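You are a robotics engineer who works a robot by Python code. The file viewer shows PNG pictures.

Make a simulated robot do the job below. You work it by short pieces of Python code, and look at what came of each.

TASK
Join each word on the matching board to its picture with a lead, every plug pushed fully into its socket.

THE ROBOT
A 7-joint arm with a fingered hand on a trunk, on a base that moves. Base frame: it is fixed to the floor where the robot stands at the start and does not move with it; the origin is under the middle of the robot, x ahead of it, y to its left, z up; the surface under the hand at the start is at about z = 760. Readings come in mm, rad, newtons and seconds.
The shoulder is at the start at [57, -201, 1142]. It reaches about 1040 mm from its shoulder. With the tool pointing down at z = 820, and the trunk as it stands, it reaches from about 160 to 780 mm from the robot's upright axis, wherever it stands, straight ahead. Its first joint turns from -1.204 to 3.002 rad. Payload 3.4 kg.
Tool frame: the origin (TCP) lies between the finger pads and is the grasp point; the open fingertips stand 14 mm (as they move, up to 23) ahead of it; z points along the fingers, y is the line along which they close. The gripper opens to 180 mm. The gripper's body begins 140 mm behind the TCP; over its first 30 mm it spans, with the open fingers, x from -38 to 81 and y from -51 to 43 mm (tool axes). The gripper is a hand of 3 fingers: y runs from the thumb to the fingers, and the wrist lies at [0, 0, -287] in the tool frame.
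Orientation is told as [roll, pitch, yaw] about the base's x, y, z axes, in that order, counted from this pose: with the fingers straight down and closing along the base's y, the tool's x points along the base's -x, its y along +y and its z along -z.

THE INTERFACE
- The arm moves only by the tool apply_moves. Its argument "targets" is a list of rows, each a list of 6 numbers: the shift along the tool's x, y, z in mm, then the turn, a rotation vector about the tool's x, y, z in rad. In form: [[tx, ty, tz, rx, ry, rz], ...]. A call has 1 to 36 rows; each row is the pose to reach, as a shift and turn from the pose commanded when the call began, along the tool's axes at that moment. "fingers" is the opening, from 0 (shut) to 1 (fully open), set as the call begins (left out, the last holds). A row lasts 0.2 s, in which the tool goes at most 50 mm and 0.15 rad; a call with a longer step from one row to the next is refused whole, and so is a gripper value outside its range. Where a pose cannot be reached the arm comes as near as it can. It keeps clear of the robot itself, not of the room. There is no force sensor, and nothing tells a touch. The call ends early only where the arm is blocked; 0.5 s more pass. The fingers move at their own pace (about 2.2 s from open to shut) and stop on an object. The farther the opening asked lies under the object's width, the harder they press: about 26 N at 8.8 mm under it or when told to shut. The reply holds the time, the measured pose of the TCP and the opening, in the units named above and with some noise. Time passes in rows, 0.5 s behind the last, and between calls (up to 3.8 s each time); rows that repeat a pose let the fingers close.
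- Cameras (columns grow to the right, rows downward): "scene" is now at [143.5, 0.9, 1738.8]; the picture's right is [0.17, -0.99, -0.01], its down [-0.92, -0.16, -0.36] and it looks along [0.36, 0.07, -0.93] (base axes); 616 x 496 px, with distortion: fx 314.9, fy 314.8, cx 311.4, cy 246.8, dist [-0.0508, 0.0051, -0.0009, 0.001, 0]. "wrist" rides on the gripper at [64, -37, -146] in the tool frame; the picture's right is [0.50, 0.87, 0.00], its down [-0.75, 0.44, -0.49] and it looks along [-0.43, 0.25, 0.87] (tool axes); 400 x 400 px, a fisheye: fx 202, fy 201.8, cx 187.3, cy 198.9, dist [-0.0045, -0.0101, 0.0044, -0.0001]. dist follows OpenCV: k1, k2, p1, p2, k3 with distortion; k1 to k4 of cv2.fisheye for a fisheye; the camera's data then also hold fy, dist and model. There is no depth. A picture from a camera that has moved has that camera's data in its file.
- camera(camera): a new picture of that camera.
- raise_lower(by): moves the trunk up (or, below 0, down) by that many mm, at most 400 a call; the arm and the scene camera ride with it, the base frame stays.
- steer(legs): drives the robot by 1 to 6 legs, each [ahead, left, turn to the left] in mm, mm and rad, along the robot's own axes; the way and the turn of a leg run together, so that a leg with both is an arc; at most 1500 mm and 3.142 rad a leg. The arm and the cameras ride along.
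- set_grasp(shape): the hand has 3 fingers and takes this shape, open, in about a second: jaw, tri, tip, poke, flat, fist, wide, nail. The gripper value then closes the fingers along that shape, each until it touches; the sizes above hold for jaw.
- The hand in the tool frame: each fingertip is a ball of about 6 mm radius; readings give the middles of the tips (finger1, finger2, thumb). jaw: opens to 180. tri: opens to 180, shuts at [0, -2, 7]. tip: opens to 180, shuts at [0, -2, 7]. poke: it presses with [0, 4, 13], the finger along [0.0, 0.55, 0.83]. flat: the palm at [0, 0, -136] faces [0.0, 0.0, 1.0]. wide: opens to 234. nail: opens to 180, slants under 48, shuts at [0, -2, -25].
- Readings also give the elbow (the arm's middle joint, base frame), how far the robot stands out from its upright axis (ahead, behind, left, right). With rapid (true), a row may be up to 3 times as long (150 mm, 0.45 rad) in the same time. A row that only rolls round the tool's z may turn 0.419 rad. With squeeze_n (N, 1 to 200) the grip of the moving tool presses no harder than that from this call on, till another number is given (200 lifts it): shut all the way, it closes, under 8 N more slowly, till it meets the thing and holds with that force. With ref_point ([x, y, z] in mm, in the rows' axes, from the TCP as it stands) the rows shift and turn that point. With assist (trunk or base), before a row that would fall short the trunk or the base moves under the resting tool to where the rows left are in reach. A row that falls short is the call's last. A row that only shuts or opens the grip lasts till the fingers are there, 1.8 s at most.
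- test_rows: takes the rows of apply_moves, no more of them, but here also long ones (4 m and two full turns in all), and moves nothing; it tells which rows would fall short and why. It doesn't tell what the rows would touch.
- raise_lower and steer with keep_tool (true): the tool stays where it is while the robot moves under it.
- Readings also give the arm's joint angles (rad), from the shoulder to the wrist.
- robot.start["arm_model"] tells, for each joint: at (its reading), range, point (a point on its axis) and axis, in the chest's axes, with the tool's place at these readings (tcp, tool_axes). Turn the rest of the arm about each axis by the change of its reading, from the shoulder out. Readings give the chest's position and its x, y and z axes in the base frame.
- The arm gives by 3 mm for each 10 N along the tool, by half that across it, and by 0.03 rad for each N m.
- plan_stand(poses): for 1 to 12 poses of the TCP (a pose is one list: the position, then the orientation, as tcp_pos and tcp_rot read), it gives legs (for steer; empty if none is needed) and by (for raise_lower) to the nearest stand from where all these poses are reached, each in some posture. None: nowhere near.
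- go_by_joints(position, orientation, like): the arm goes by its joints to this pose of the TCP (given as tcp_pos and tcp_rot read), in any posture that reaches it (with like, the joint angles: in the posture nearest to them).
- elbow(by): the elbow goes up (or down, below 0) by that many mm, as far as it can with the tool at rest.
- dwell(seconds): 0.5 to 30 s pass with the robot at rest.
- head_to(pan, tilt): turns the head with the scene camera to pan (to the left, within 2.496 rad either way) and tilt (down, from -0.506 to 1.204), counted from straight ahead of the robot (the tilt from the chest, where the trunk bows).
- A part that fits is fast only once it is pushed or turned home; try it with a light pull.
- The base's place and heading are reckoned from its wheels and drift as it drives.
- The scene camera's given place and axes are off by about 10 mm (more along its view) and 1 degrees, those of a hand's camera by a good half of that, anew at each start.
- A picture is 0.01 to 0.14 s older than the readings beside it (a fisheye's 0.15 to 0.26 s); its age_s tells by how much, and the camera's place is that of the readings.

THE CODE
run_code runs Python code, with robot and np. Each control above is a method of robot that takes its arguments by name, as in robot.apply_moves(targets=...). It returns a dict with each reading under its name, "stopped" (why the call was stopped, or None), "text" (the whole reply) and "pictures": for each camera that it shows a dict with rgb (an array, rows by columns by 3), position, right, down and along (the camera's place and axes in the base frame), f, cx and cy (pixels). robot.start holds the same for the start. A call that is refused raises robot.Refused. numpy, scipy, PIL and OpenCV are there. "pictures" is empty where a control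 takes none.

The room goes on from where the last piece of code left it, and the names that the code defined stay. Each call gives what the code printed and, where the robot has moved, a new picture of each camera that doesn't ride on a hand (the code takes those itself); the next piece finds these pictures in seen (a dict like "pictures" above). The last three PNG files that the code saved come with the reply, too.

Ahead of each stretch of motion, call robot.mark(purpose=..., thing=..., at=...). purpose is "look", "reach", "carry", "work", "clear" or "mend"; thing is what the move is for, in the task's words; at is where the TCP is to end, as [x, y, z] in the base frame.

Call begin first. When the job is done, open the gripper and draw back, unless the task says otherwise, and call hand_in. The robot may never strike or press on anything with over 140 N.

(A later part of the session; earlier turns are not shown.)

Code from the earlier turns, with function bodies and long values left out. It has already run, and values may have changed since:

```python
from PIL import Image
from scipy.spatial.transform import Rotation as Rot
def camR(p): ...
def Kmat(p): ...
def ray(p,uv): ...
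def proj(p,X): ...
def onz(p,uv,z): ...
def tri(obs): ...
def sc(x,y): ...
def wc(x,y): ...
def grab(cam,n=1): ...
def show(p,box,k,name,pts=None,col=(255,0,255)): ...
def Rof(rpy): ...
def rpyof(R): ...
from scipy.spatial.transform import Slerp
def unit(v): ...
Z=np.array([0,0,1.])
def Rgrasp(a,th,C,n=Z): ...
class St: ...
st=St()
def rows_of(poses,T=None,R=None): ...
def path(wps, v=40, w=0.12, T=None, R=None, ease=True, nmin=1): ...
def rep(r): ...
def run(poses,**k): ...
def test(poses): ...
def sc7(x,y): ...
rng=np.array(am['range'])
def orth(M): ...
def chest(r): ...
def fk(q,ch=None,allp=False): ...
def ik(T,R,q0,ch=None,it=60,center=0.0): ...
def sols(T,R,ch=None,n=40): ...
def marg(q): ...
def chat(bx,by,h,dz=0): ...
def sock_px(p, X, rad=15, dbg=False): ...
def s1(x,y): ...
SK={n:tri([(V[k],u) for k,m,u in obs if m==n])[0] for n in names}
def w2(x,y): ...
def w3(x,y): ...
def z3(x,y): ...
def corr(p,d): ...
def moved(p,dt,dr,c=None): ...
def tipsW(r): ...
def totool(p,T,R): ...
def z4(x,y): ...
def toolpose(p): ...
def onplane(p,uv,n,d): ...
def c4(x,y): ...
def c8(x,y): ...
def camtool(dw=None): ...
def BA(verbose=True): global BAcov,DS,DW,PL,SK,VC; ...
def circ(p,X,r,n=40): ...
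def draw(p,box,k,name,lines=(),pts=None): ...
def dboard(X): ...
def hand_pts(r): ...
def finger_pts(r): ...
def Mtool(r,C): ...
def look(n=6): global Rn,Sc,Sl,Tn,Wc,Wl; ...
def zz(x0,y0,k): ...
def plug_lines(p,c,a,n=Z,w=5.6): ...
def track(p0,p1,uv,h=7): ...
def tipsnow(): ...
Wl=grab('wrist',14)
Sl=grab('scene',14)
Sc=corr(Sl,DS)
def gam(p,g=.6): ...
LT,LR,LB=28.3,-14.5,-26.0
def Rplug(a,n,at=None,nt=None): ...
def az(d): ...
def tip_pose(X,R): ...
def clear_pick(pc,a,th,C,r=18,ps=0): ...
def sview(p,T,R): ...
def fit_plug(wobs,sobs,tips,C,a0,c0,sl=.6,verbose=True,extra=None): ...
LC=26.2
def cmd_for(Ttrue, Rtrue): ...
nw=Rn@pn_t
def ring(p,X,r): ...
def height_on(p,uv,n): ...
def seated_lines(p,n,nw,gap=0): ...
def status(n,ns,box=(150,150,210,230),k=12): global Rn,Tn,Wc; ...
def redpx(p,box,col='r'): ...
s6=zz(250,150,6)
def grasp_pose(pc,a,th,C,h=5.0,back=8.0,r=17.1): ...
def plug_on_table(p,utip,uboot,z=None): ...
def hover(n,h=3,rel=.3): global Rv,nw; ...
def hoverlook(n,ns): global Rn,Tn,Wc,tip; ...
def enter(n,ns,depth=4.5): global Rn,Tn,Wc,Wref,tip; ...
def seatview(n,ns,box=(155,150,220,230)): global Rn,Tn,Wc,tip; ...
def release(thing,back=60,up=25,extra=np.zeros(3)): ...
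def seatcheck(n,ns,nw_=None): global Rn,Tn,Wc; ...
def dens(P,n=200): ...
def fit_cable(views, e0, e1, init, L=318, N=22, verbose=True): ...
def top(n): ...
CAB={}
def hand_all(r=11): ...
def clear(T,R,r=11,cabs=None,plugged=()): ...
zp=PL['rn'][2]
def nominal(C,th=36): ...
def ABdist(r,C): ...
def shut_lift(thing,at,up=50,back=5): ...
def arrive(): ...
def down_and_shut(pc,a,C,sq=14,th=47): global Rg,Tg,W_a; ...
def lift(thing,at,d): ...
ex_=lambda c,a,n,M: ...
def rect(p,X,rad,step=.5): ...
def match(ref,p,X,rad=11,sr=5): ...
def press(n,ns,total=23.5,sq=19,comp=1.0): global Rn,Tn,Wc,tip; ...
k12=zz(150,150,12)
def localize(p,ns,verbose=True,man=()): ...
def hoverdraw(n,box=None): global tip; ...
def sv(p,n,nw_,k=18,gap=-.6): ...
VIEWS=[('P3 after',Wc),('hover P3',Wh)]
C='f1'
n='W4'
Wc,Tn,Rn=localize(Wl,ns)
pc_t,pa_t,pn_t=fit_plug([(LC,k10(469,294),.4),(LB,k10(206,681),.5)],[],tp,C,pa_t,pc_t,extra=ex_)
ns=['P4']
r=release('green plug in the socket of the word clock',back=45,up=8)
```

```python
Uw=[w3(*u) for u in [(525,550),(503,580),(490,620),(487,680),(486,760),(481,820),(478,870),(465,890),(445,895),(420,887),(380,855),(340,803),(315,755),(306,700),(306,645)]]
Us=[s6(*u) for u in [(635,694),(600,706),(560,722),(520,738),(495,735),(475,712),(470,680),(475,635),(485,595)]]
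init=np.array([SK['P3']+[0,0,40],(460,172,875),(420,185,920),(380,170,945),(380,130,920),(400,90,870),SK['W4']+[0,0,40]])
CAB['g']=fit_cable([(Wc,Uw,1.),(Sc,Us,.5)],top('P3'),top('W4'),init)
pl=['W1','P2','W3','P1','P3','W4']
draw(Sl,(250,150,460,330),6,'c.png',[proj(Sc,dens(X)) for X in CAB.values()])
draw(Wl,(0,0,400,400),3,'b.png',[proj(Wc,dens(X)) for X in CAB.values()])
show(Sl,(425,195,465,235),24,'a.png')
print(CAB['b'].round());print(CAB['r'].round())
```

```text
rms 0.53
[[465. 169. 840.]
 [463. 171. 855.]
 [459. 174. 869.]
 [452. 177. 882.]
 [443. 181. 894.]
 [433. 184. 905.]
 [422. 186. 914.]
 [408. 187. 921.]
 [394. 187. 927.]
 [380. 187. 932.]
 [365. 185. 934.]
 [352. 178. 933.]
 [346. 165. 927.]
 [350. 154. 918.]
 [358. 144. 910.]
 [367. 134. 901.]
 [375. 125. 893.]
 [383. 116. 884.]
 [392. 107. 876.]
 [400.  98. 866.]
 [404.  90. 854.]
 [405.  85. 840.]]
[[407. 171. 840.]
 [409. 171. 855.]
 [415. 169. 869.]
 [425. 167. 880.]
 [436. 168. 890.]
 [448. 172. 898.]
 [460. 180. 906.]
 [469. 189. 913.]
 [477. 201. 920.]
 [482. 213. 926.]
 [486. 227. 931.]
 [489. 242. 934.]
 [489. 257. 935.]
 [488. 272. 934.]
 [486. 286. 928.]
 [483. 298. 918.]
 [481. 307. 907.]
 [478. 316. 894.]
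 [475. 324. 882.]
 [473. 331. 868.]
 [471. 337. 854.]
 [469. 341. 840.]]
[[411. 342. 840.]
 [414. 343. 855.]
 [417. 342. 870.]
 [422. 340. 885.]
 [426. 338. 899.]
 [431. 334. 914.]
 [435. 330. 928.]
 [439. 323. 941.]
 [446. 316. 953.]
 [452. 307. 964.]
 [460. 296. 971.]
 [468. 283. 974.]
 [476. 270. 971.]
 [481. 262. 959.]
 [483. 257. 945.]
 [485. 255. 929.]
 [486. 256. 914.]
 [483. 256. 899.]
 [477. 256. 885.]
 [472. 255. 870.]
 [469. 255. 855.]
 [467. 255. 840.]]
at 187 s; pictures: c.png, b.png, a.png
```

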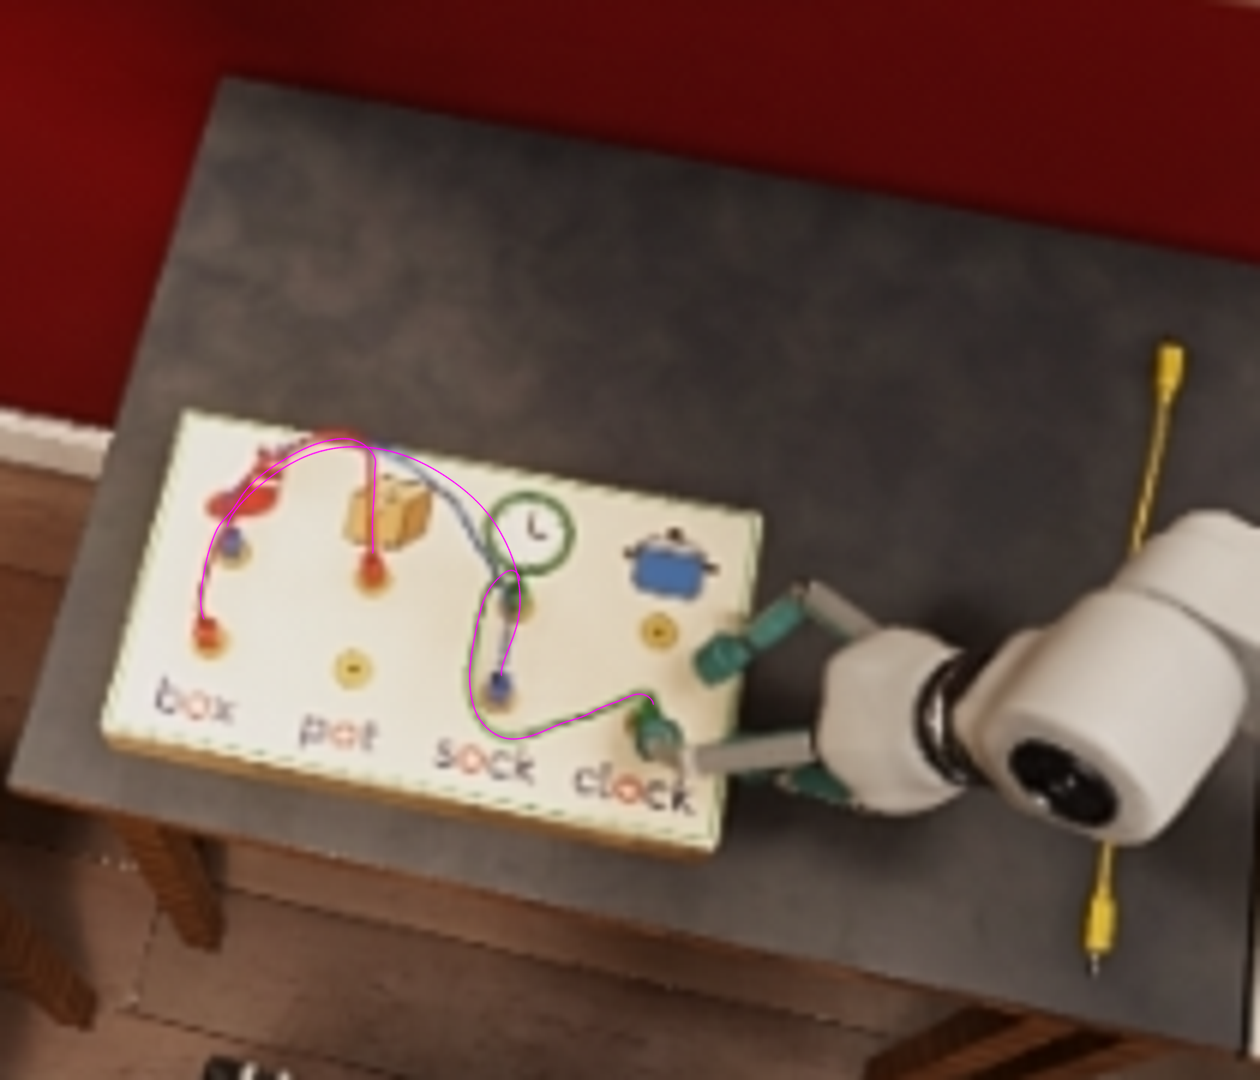

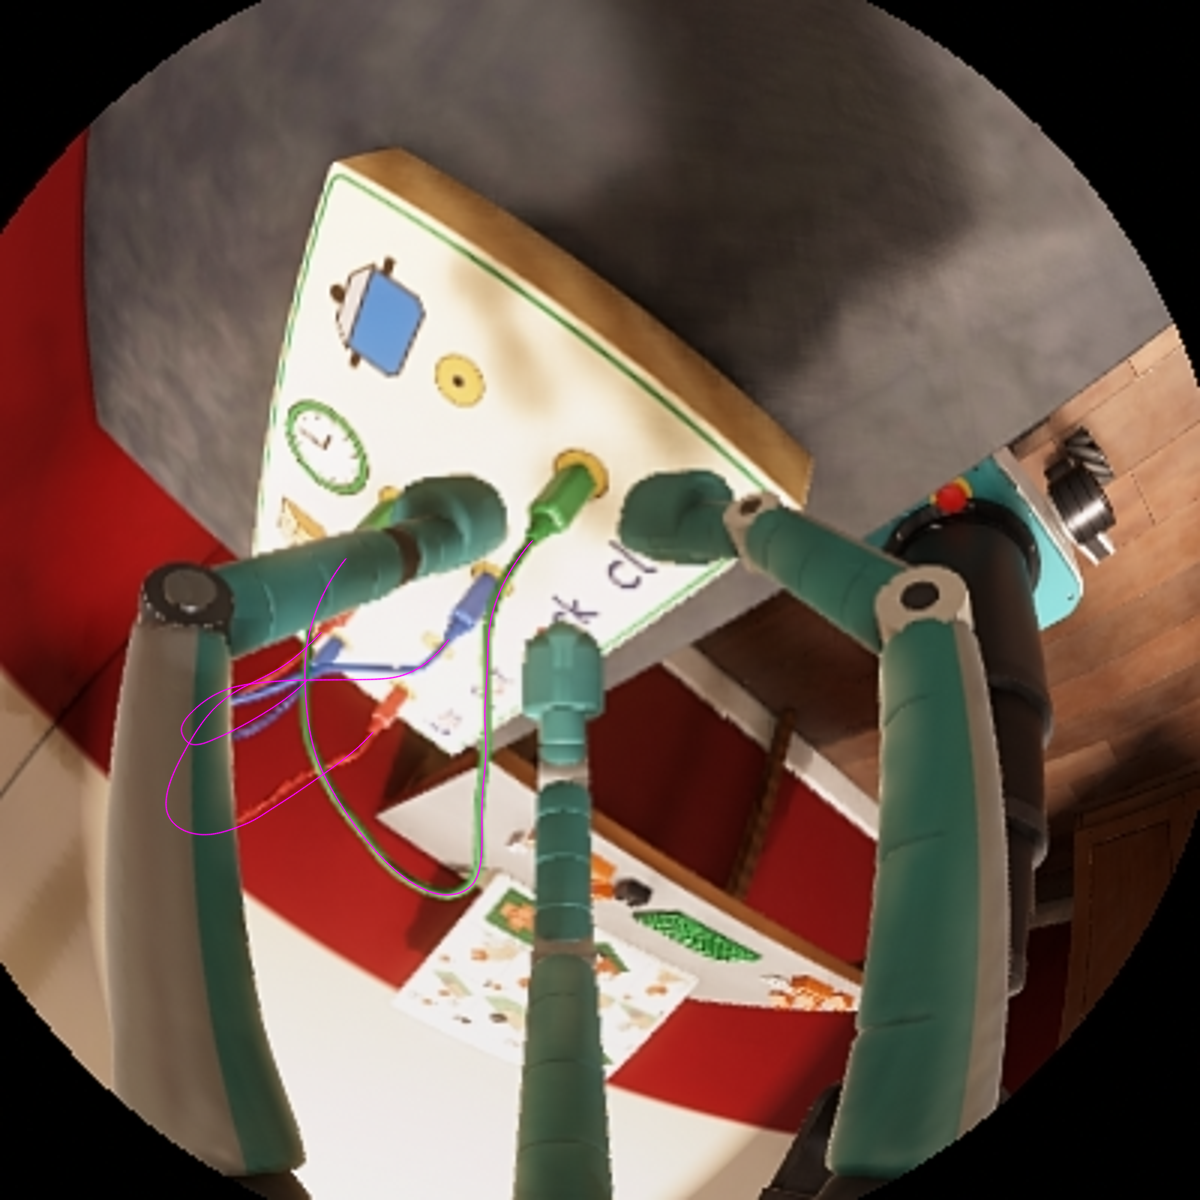

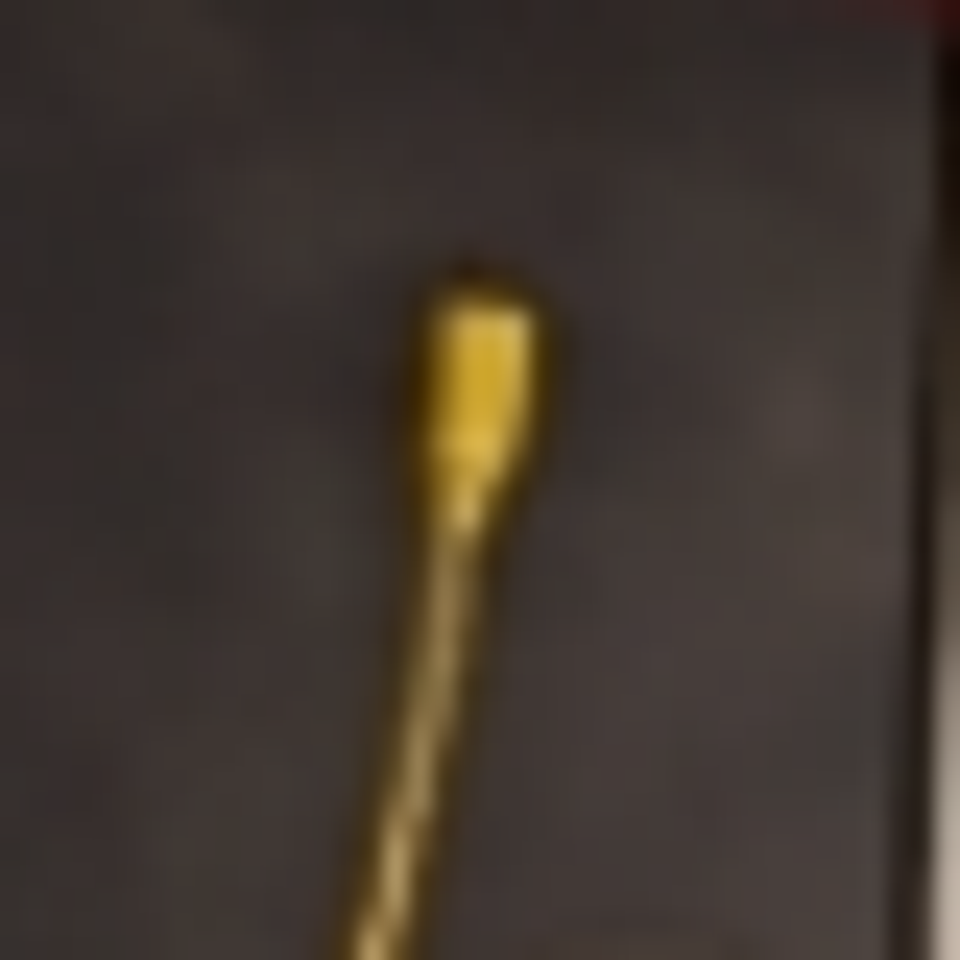

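```python
ch=chest(r);q0=np.array(r['joint angles'])
print(rng)
keep=(pc_t,pa_t,pn_t)
for Cn in ('f1','th'):
  pc_t,pa_t,pn_t=nominal(Cn,34)
  for A in (170,180,190,200,210):
    Rv=Rplug(-Z,az(A));o=[]
    for h in (-15,20,80,140):
        T,R=tip_pose(SK['W2']+[0,0,h],Rv);c=clear(T,R,11,plugged=pl);o.append(min(c.items(),key=lambda x:x[1]))
    print(Cn,A,o)
pc_t,pa_t,pn_t=nominal('f1',34)
for A in (170,180,190,200,210):
    Rv=Rplug(-Z,az(A));q=q0.copy();o=[]
    for h in (140,60,-22):
        T,R=tip_pose(SK['W2']+[0,0,h],Rv);q,e=ik(T,R,q,ch,it=120,center=.1);print(A,h,q.round(2),round(e,4),marg(q).round(2))
pc_t,pa_t,pn_t=nominal('th',38)
for A in (-10,-30,-50):
    Rv=Rplug(-Z,az(A));T,R=tip_pose(SK['P4']+[0,0,-15],Rv);print(A,clear(T,R,11,plugged=pl))
pc_t,pa_t,pn_t=keep
```

```text
[[-1.152  2.967]
 [-0.401  2.566]
 [-2.566  2.566]
 [ 0.035  2.513]
 [-2.862  2.862]
 [-2.007  2.007]
 [-3.002  3.002]]
f1 170 [('g', 33), ('g', 17), ('g', 35), ('r', 45)]
f1 180 [('g', 26), ('g', 11), ('g', 33), ('r', 48)]
f1 190 [('g', 17), ('g', 6), ('g', 33), ('r', 51)]
f1 200 [('g', 8), ('g', 5), ('g', 34), ('r', 54)]
f1 210 [('g', 0), ('g', 6), ('g', 29), ('g', 51)]
th 170 [('g', 33), ('g', 17), ('g', 35), ('r', 45)]
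th 180 [('g', 26), ('g', 11), ('g', 33), ('r', 48)]
th 190 [('g', 17), ('g', 6), ('g', 33), ('r', 51)]
th 200 [('g', 8), ('g', 5), ('g', 34), ('r', 54)]
th 210 [('g', 0), ('g', 6), ('g', 29), ('g', 51)]
170 140 [ 1.4   0.08 -1.47  2.1  -2.24  2.01  3.  ] 0.0576 0.0
170 60 [ 1.25  0.11 -1.56  2.07 -2.45  1.98  3.  ] 0.0006 0.0
170 -22 [ 1.07  0.14 -1.62  2.   -2.66  1.9   2.93] 0.0 0.07
180 140 [ 1.54  0.15 -1.57  2.17 -2.17  1.84  2.98] 0.0 0.02
180 60 [ 1.28  0.18 -1.59  2.15 -2.45  1.87  2.88] 0.0 0.12
180 -22 [ 1.08  0.22 -1.63  2.08 -2.68  1.8   2.8 ] 0.0 0.18
190 140 [ 1.53  0.24 -1.55  2.24 -2.2   1.75  2.81] 0.0 0.19
190 60 [ 1.28  0.27 -1.58  2.22 -2.47  1.76  2.71] 0.0 0.24
190 -22 [ 1.08  0.31 -1.63  2.14 -2.7   1.68  2.64] 0.0 0.17
200 140 [ 1.51  0.34 -1.53  2.29 -2.22  1.64  2.61] 0.0 0.22
200 60 [ 1.26  0.37 -1.56  2.27 -2.48  1.64  2.52] 0.0 0.25
200 -22 [ 1.06  0.4  -1.6   2.19 -2.7   1.56  2.44] 0.0 0.16
210 140 [ 1.49  0.44 -1.51  2.32 -2.21  1.51  2.39] 0.0 0.19
210 60 [ 1.23  0.47 -1.52  2.29 -2.46  1.5   2.3 ] 0.0 0.22
210 -22 [ 1.01  0.5  -1.53  2.21 -2.67  1.42  2.2 ] 0.0 0.19
-10 {'r': 122, 'b': 62, 'g': 51, 'W1': 225, 'P2': 127, 'W3': 78, 'P1': 210, 'P3': 45, 'W4': 45}
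-30 {'r': 142, 'b': 80, 'g': 47, 'W1': 236, 'P2': 138, 'W3': 84, 'P1': 222, 'P3': 56, 'W4': 39}
-50 {'r': 154, 'b': 93, 'g': 42, 'W1': 243, 'P2': 147, 'W3': 90, 'P1': 233, 'P3': 62, 'W4': 34}
at 187 s; pictures: none, as the robot has not moved
```

```python
z24=zz(425,195,24)
X=onz(Sc,[z24(483,375),z24(455,545),z24(488,290)],zp+2);print(X)
pc=np.r_[X[0][:2],zp];a=az(0)
FE=[]
C='th';Tg,Rg=grasp_pose(pc,a,47,C)
print(np.degrees(Rot.from_matrix(st.R.T@Rg).magnitude()))
sl_=Slerp([0,1],Rot.from_matrix(np.array([st.R,Rg])))
wps=[(np.array([450,-20,885.]),sl_(.22).as_matrix()),(Tg+[-45,20,60],sl_(.92).as_matrix()),(Tg+[0,0,24]-5*a,Rg)]
ps=path(wps,v=42)
print(len(ps),[min(clear(T,R,20,plugged=pl).values()) for T,R in ps])
q=np.array(r['joint angles'])
for T,R in ps:
    q,e=ik(T,R,q,ch);print(T.round(),q.round(2),round(e,4))
t=test(ps)
```

```text
[[ 709.206 -217.863  769.672]
 [ 677.995 -214.254  769.672]
 [ 724.783 -218.269  769.672]]
39.91003528403968
12 [28, 54, 83, 116, 146, 177, 204, 230, 256, 282, 307, 309]
[403.  39. 875.] [ 1.58  1.23 -1.98  2.17 -1.74  0.73  0.87] 0.0
[426.   8. 882.] [ 1.61  1.28 -1.98  2.14 -1.74  0.74  0.81] 0.0
[451. -21. 885.] [ 1.63  1.3  -1.97  2.1  -1.75  0.75  0.77] 0.0
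[478. -50. 884.] [ 1.64  1.32 -1.97  2.05 -1.78  0.74  0.74] 0.0
[506. -78. 880.] [ 1.64  1.32 -1.97  1.99 -1.82  0.72  0.72] 0.0
[ 536. -106.  875.] [ 1.63  1.3  -1.97  1.92 -1.86  0.69  0.7 ] 0.0
[ 567. -132.  868.] [ 1.62  1.28 -1.97  1.85 -1.91  0.65  0.7 ] 0.0
[ 597. -157.  860.] [ 1.6   1.25 -1.97  1.77 -1.97  0.6   0.73] 0.0
[ 627. -179.  850.] [ 1.57  1.2  -1.97  1.69 -2.05  0.56  0.77] 0.0
[ 656. -197.  838.] [ 1.54  1.15 -1.96  1.61 -2.16  0.53  0.85] 0.0001
[ 683. -212.  816.] [ 1.49  1.09 -1.96  1.49 -2.21  0.46  0.89] 0.0
[ 696. -218.  802.] [ 1.45  1.05 -1.95  1.43 -2.24  0.43  0.91] 0.0
every row is in reach
fingertips at the last pose, as now bent (base frame): [[692.0, -238.0, 788.0], [693.0, -198.0, 789.0], [719.0, -218.0, 812.0]]
at 187 s; pictures: scene
```

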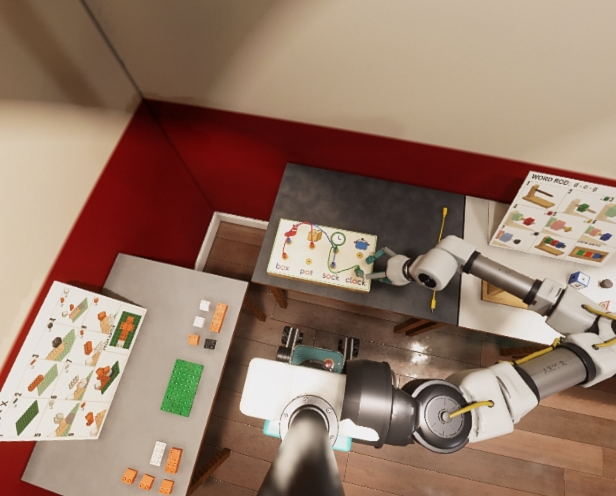

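```python
robot.mark(purpose='reach',thing='yellow lead, first plug',at=Tg.tolist())
r=run(ps+[ps[-1]]*4,fingers=22/180);look(8)
draw(gam(Wl),(160,140,240,220),12,'a.png',plug_lines(Wc,pc,a));show(Wl,(0,0,400,400),3,'b.png')
```

```text
t 189.8 stopped None tcp [ 697.9 -216.7  803.4] err(base) [1.521 1.163 1.631] rot err [ 0.    -0.002  0.   ] grip 21.9
  tips [[14.5, 8.9, 7.0], [-15.4, 9.3, 7.3], [0.3, -16.9, 6.5]] q [1.452, 1.058, -1.927, 1.461, -2.267, 0.469, 0.932] elbow [236.9, -349.7, 1222.0]
cam-tool [ 696.808 -216.865  802.652] [0.43  0.998 0.882] [-0.001  0.001 -0.001]
at 190 s; pictures: scene, a.png, b.png
```

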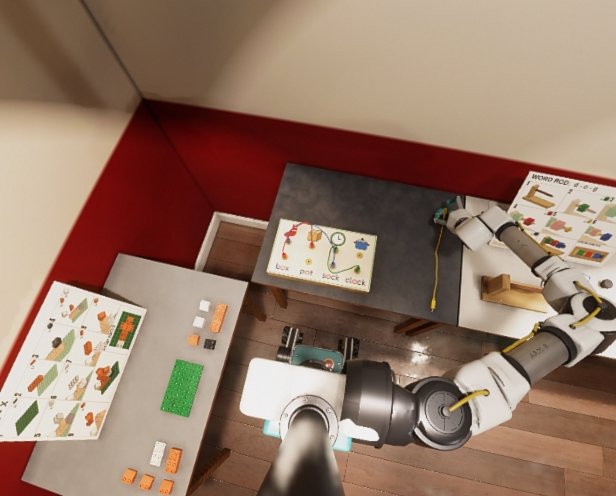

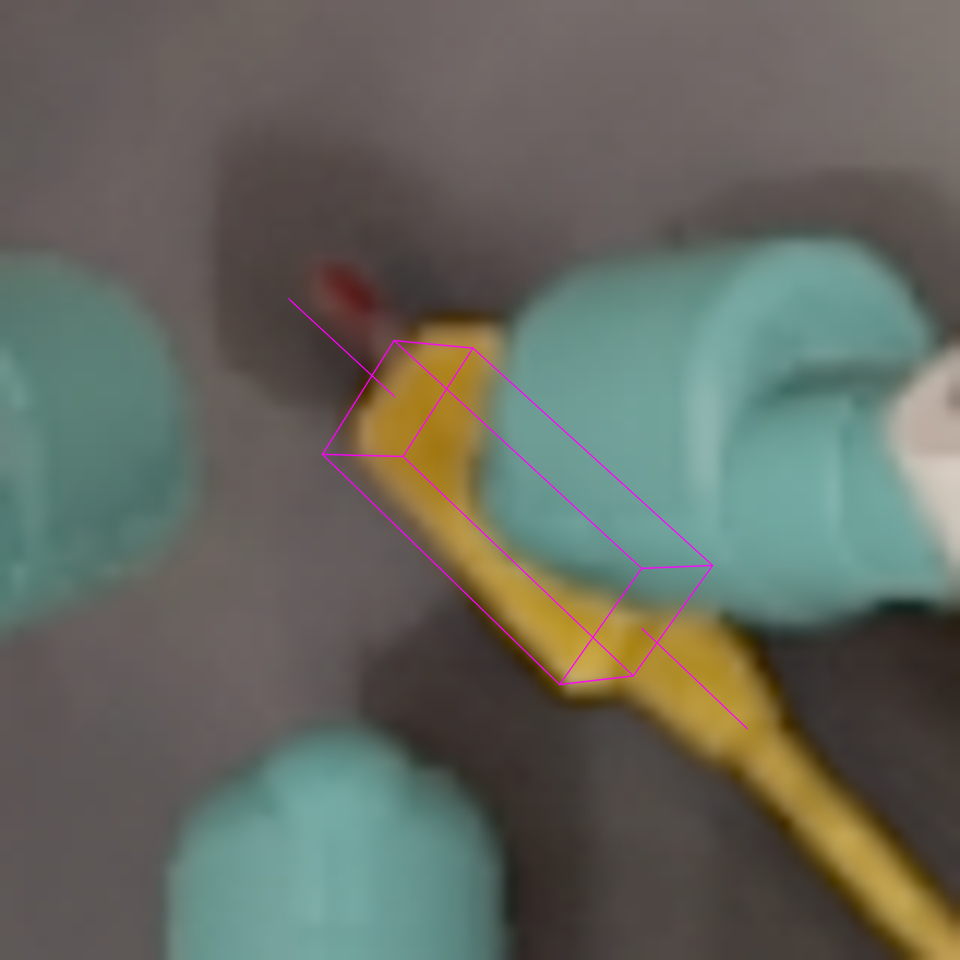

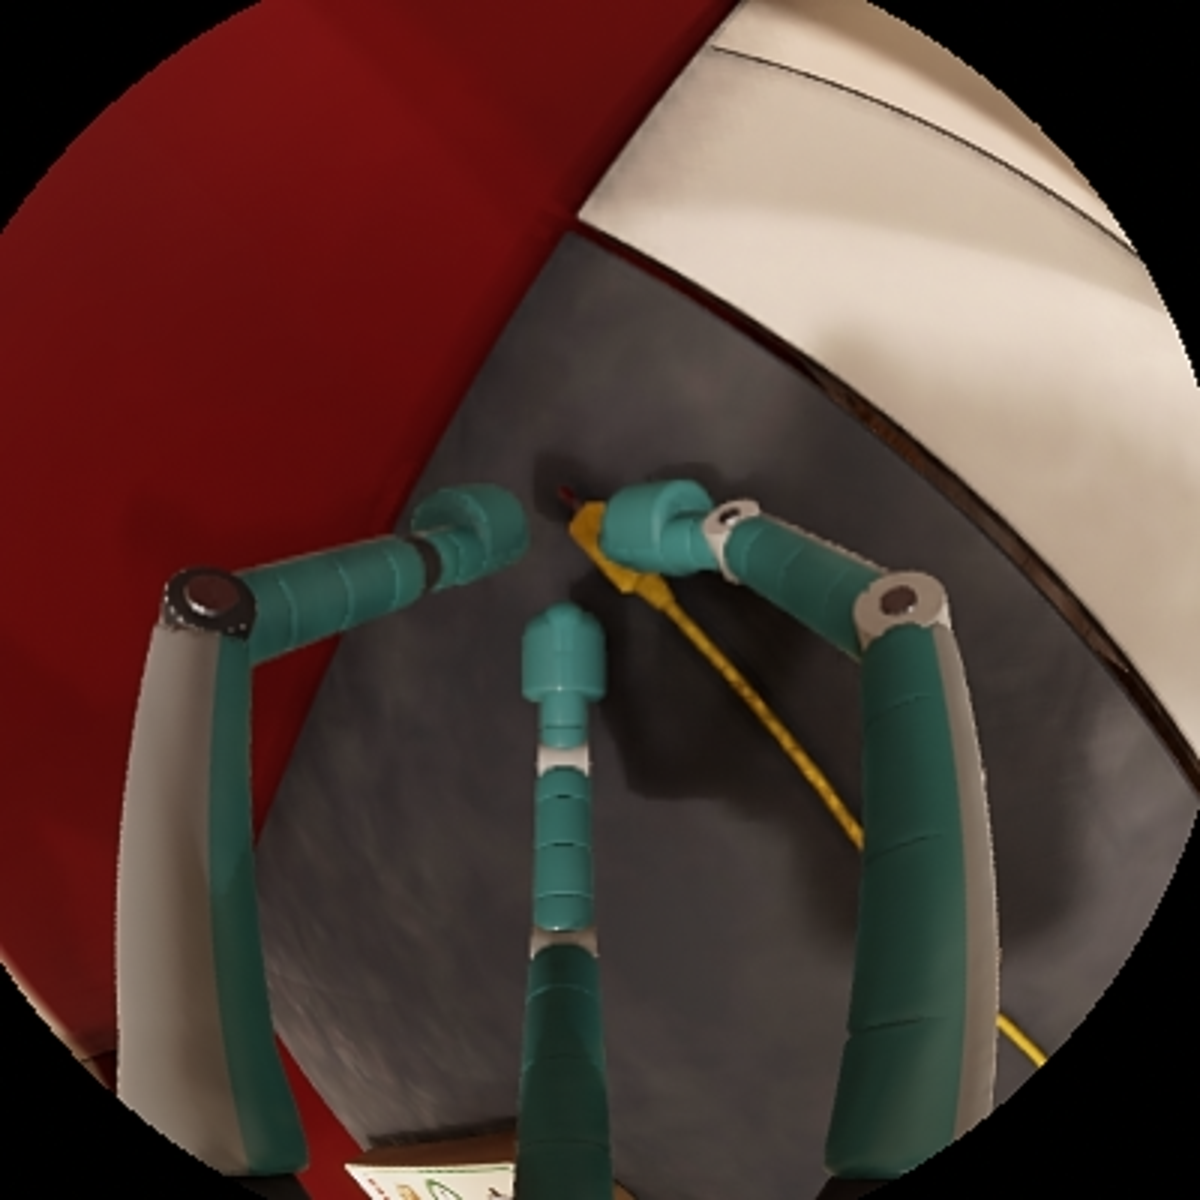

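```python
pc,a=plug_on_table(Wc,zz(160,140,12)(322,267),zz(160,140,12)(755,742))
r=down_and_shut(pc,a,C)
```

```text
plug [ 707.753 -219.622  767.672] az -4.7 len 54.2
t 191.5 stopped None tcp [ 699.8 -218.3  779.7] err(base) [-0.151  0.686  1.931] rot err [0.002 0.004 0.005] grip 21.9
  tips [[14.5, 8.9, 7.0], [-15.4, 9.3, 7.3], [0.3, -16.9, 6.5]] q [1.374, 1.016, -1.866, 1.433, -2.382, 0.524, 1.082] elbow [247.1, -341.4, 1204.8]
cam-tool [ 700.214 -219.14   777.565] [ 0.263 -0.154 -0.204] [0.004 0.005 0.005]
t 193.7 stopped None tcp [ 699.1 -218.3  779.4] err(base) [-0.851  0.686  2.631] rot err [0.004 0.002 0.005] grip 8.0
  tips [[9.1, 4.0, 7.5], [-9.6, 4.8, 6.9], [-0.4, -3.8, 4.6]] q [1.37, 1.014, -1.861, 1.433, -2.391, 0.524, 1.089] elbow [250.2, -341.9, 1203.7]
AB 18.72671887971836
cam-tool [ 699.875 -217.129  777.825] [-0.076  1.857  1.056] [ 0.003 -0.001  0.004]
[[ 701.358 -226.348    7.913]
 [ 701.819 -207.626    7.862]
 [ 705.805 -217.187   15.384]] [[  9.896   3.939   6.95 ]
 [-10.119   4.399   6.521]
 [  0.519  -3.945   4.731]]
at 194 s; pictures: scene, a.png
```

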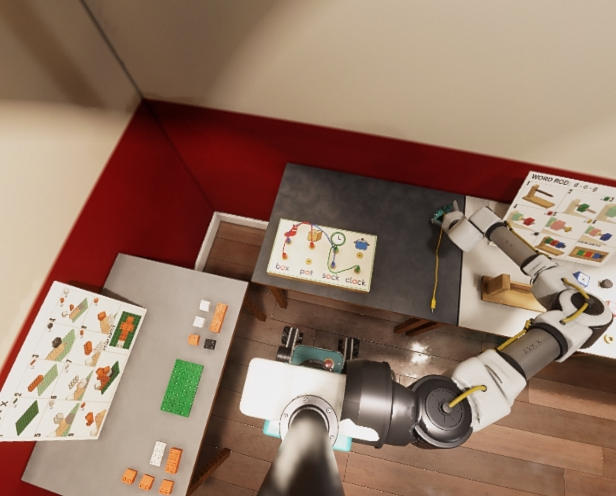

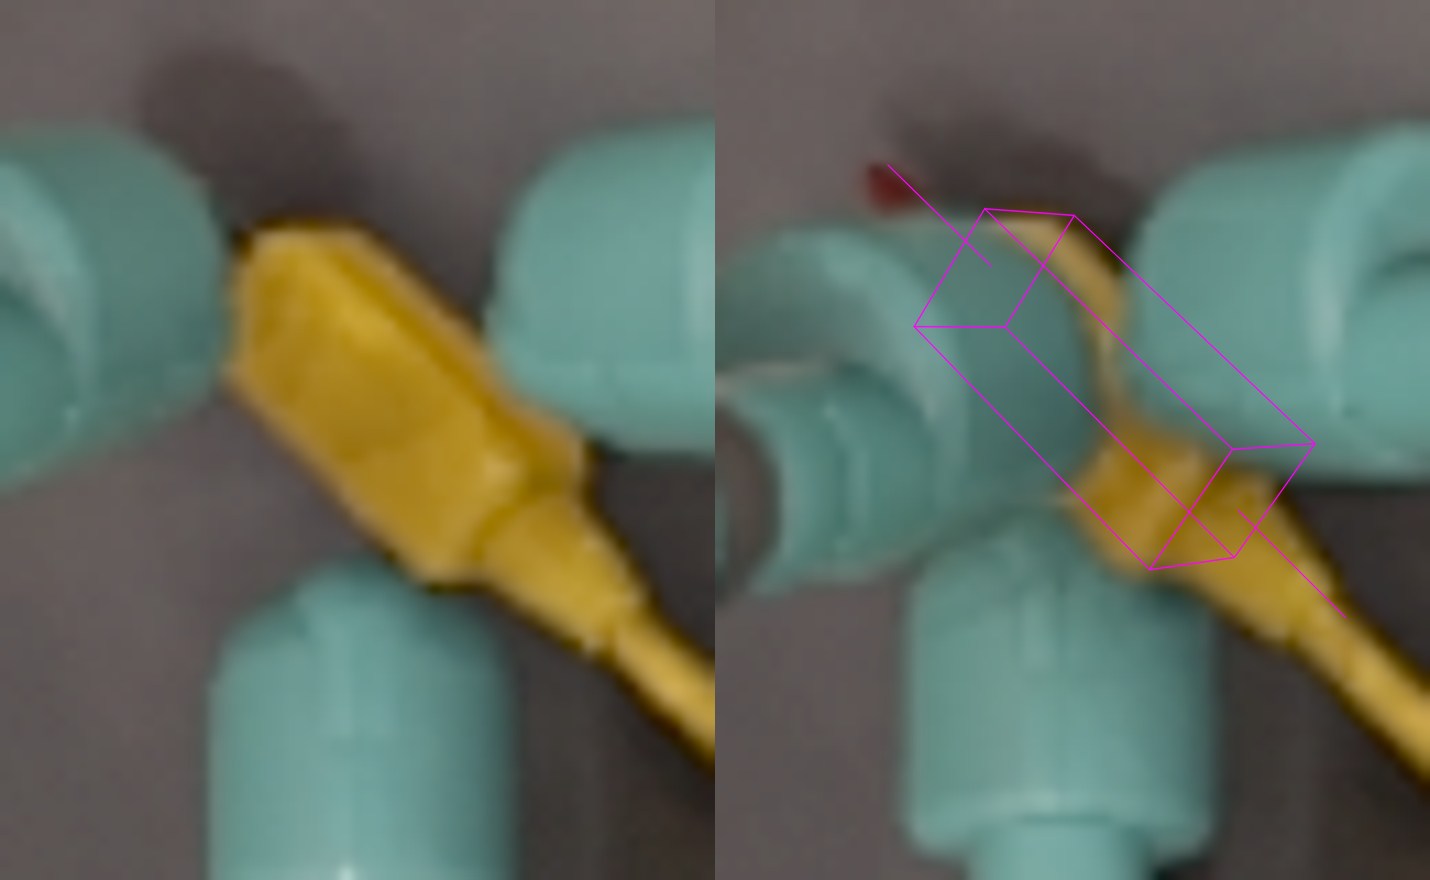

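```python
r=lift('yellow lead, first plug to the picture of the pot', SK['P4']+[0,0,40], np.array([-15,25,60.]))
pc_t,pa_t,pn_t=nominal(C,40)
Image.fromarray(np.hstack([show(gam(Wl),(150,150,225,230),12,None),draw(gam(Wl),(150,150,225,230),12,None,plug_lines(camtool(),pc_t,pa_t,pn_t))])).save('a.png')
```

```text
t 196.3 stopped None tcp [ 686.9 -195.9  837.1] err(base) [ 1.949 -1.914  0.331] rot err [0.004 0.003 0.005] grip 6.1
  tips [[9.3, 4.9, 6.4], [-9.5, 5.1, 7.8], [-0.3, -1.7, 5.5]] q [1.487, 1.077, -1.873, 1.611, -2.36, 0.66, 1.091] elbow [234.4, -352.1, 1227.4]
AB 18.85311645325515
cam-tool [ 685.771 -194.532  835.363] [ 0.82  -0.546 -1.407] [0.005 0.003 0.004]
[[  9.977   5.35    7.002]
 [-10.119   5.081   7.253]
 [  0.682  -1.123   4.834]]
at 196 s; pictures: scene, a.png
```

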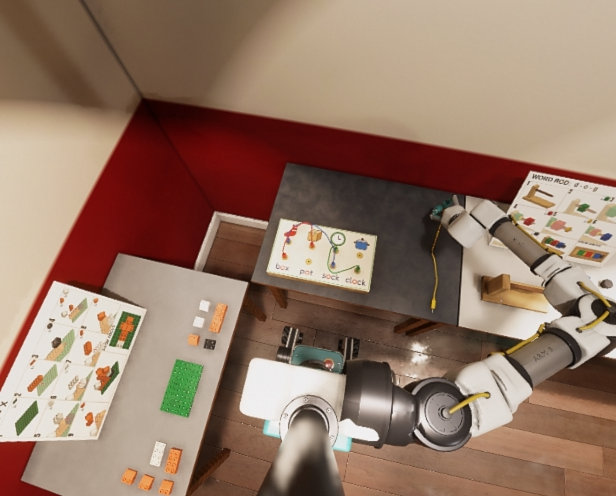

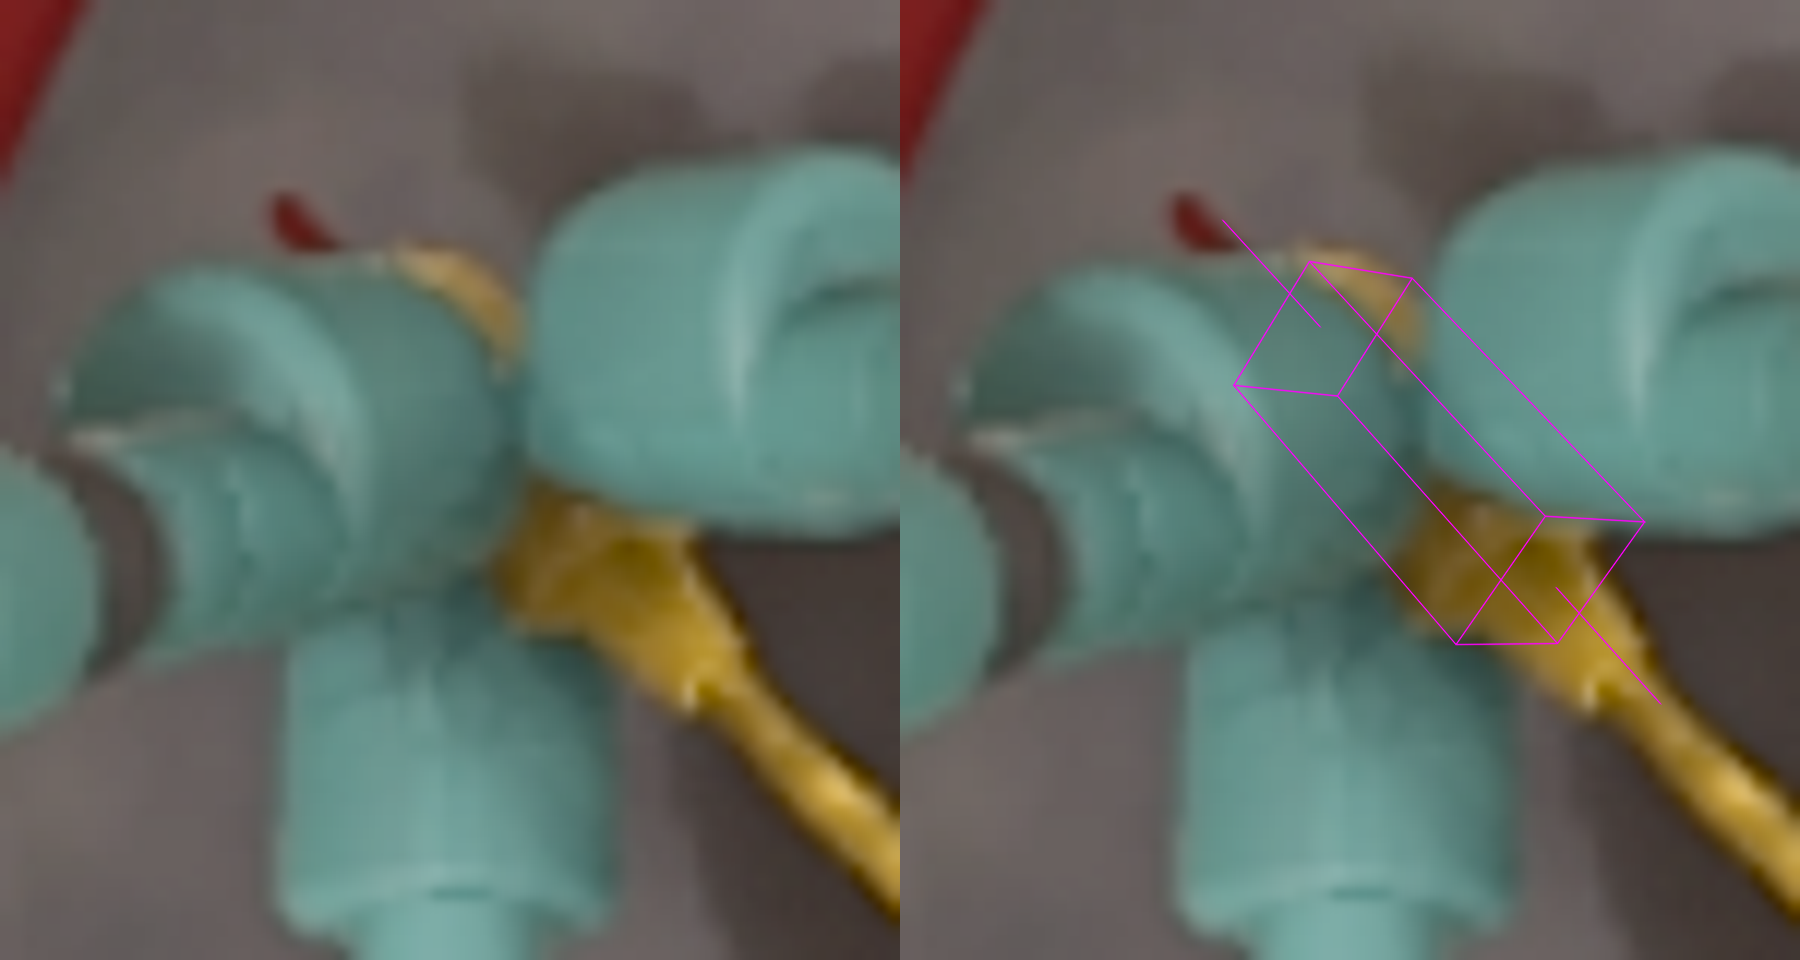

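```python
tp=(np.array(r['fingertips'])+tipsnow())/2
pc_t,pa_t,pn_t=fit_plug([(LC,k12(291,217),.4),(LB,k12(727,692),.5)],[],tp,C,pa_t,pc_t,extra=ex_)
n='P4';Rv=Rplug(-Z,az(-25))
sl_=Slerp([0,1],Rot.from_matrix(np.array([st.R,Rv])))
wps=[tip_pose((650,-70,843),sl_(.45).as_matrix()),tip_pose((550,40,836),sl_(.9).as_matrix()),tip_pose(SK[n]+[22,-8,22],Rv),tip_pose(SK[n]+[0,0,18],Rv)]
ps=path(wps,v=32,w=.1)
cl=[min(clear(T,R,plugged=pl).values()) for T,R in ps];print(len(ps),cl,max(float((T+hand_all()[0]@R.T)[:,0].max()) for T,R in ps))
t=test(ps)
if 'every row' in t['text'] and min(cl)>15:
    r=run(ps+[ps[-1]]*4);print('AB',ABdist(r,C));arrive()
```

```text
c [-0.086  2.491 15.007] a [ 0.007 -0.67   0.742] theta 42.1 skew -1.5 tip [  0.117 -16.346  35.858] sd [0.509 0.47  0.996] res [-0.   0.  -0.1  0.1 -0.1 -0.2 -0.3 -0.3]
pinch along,up -7.6 3.3 C along,up -4.7 9.5 AB 19.5
18 [288, 277, 267, 259, 252, 246, 240, 231, 221, 207, 194, 179, 162, 142, 120, 90, 58, 43] 698.1252080979265
every row is in reach
fingertips at the last pose, as now bent (base frame): [[461.0, 73.0, 853.0], [470.0, 91.0, 853.0], [471.0, 79.0, 850.0]]
t 200.8 stopped None tcp [475.1  81.  855.1] err(base) [ 1.719  2.77  -0.146] rot err [ 0.002  0.004 -0.001] grip 6.3
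  tips [[9.3, 4.9, 6.4], [-9.5, 5.1, 7.8], [-0.3, -1.7, 5.5]] q [1.347, 0.539, -1.768, 1.056, -1.0, 1.62, 0.895] elbow [364.1, -197.5, 1170.9]
AB 18.85311645325515
cam-tool [473.705  80.884 854.255] [ 0.324  2.654 -0.991] [ 0.     0.004 -0.001]
at 201 s; pictures: scene, a.png, c.png, b.png
```

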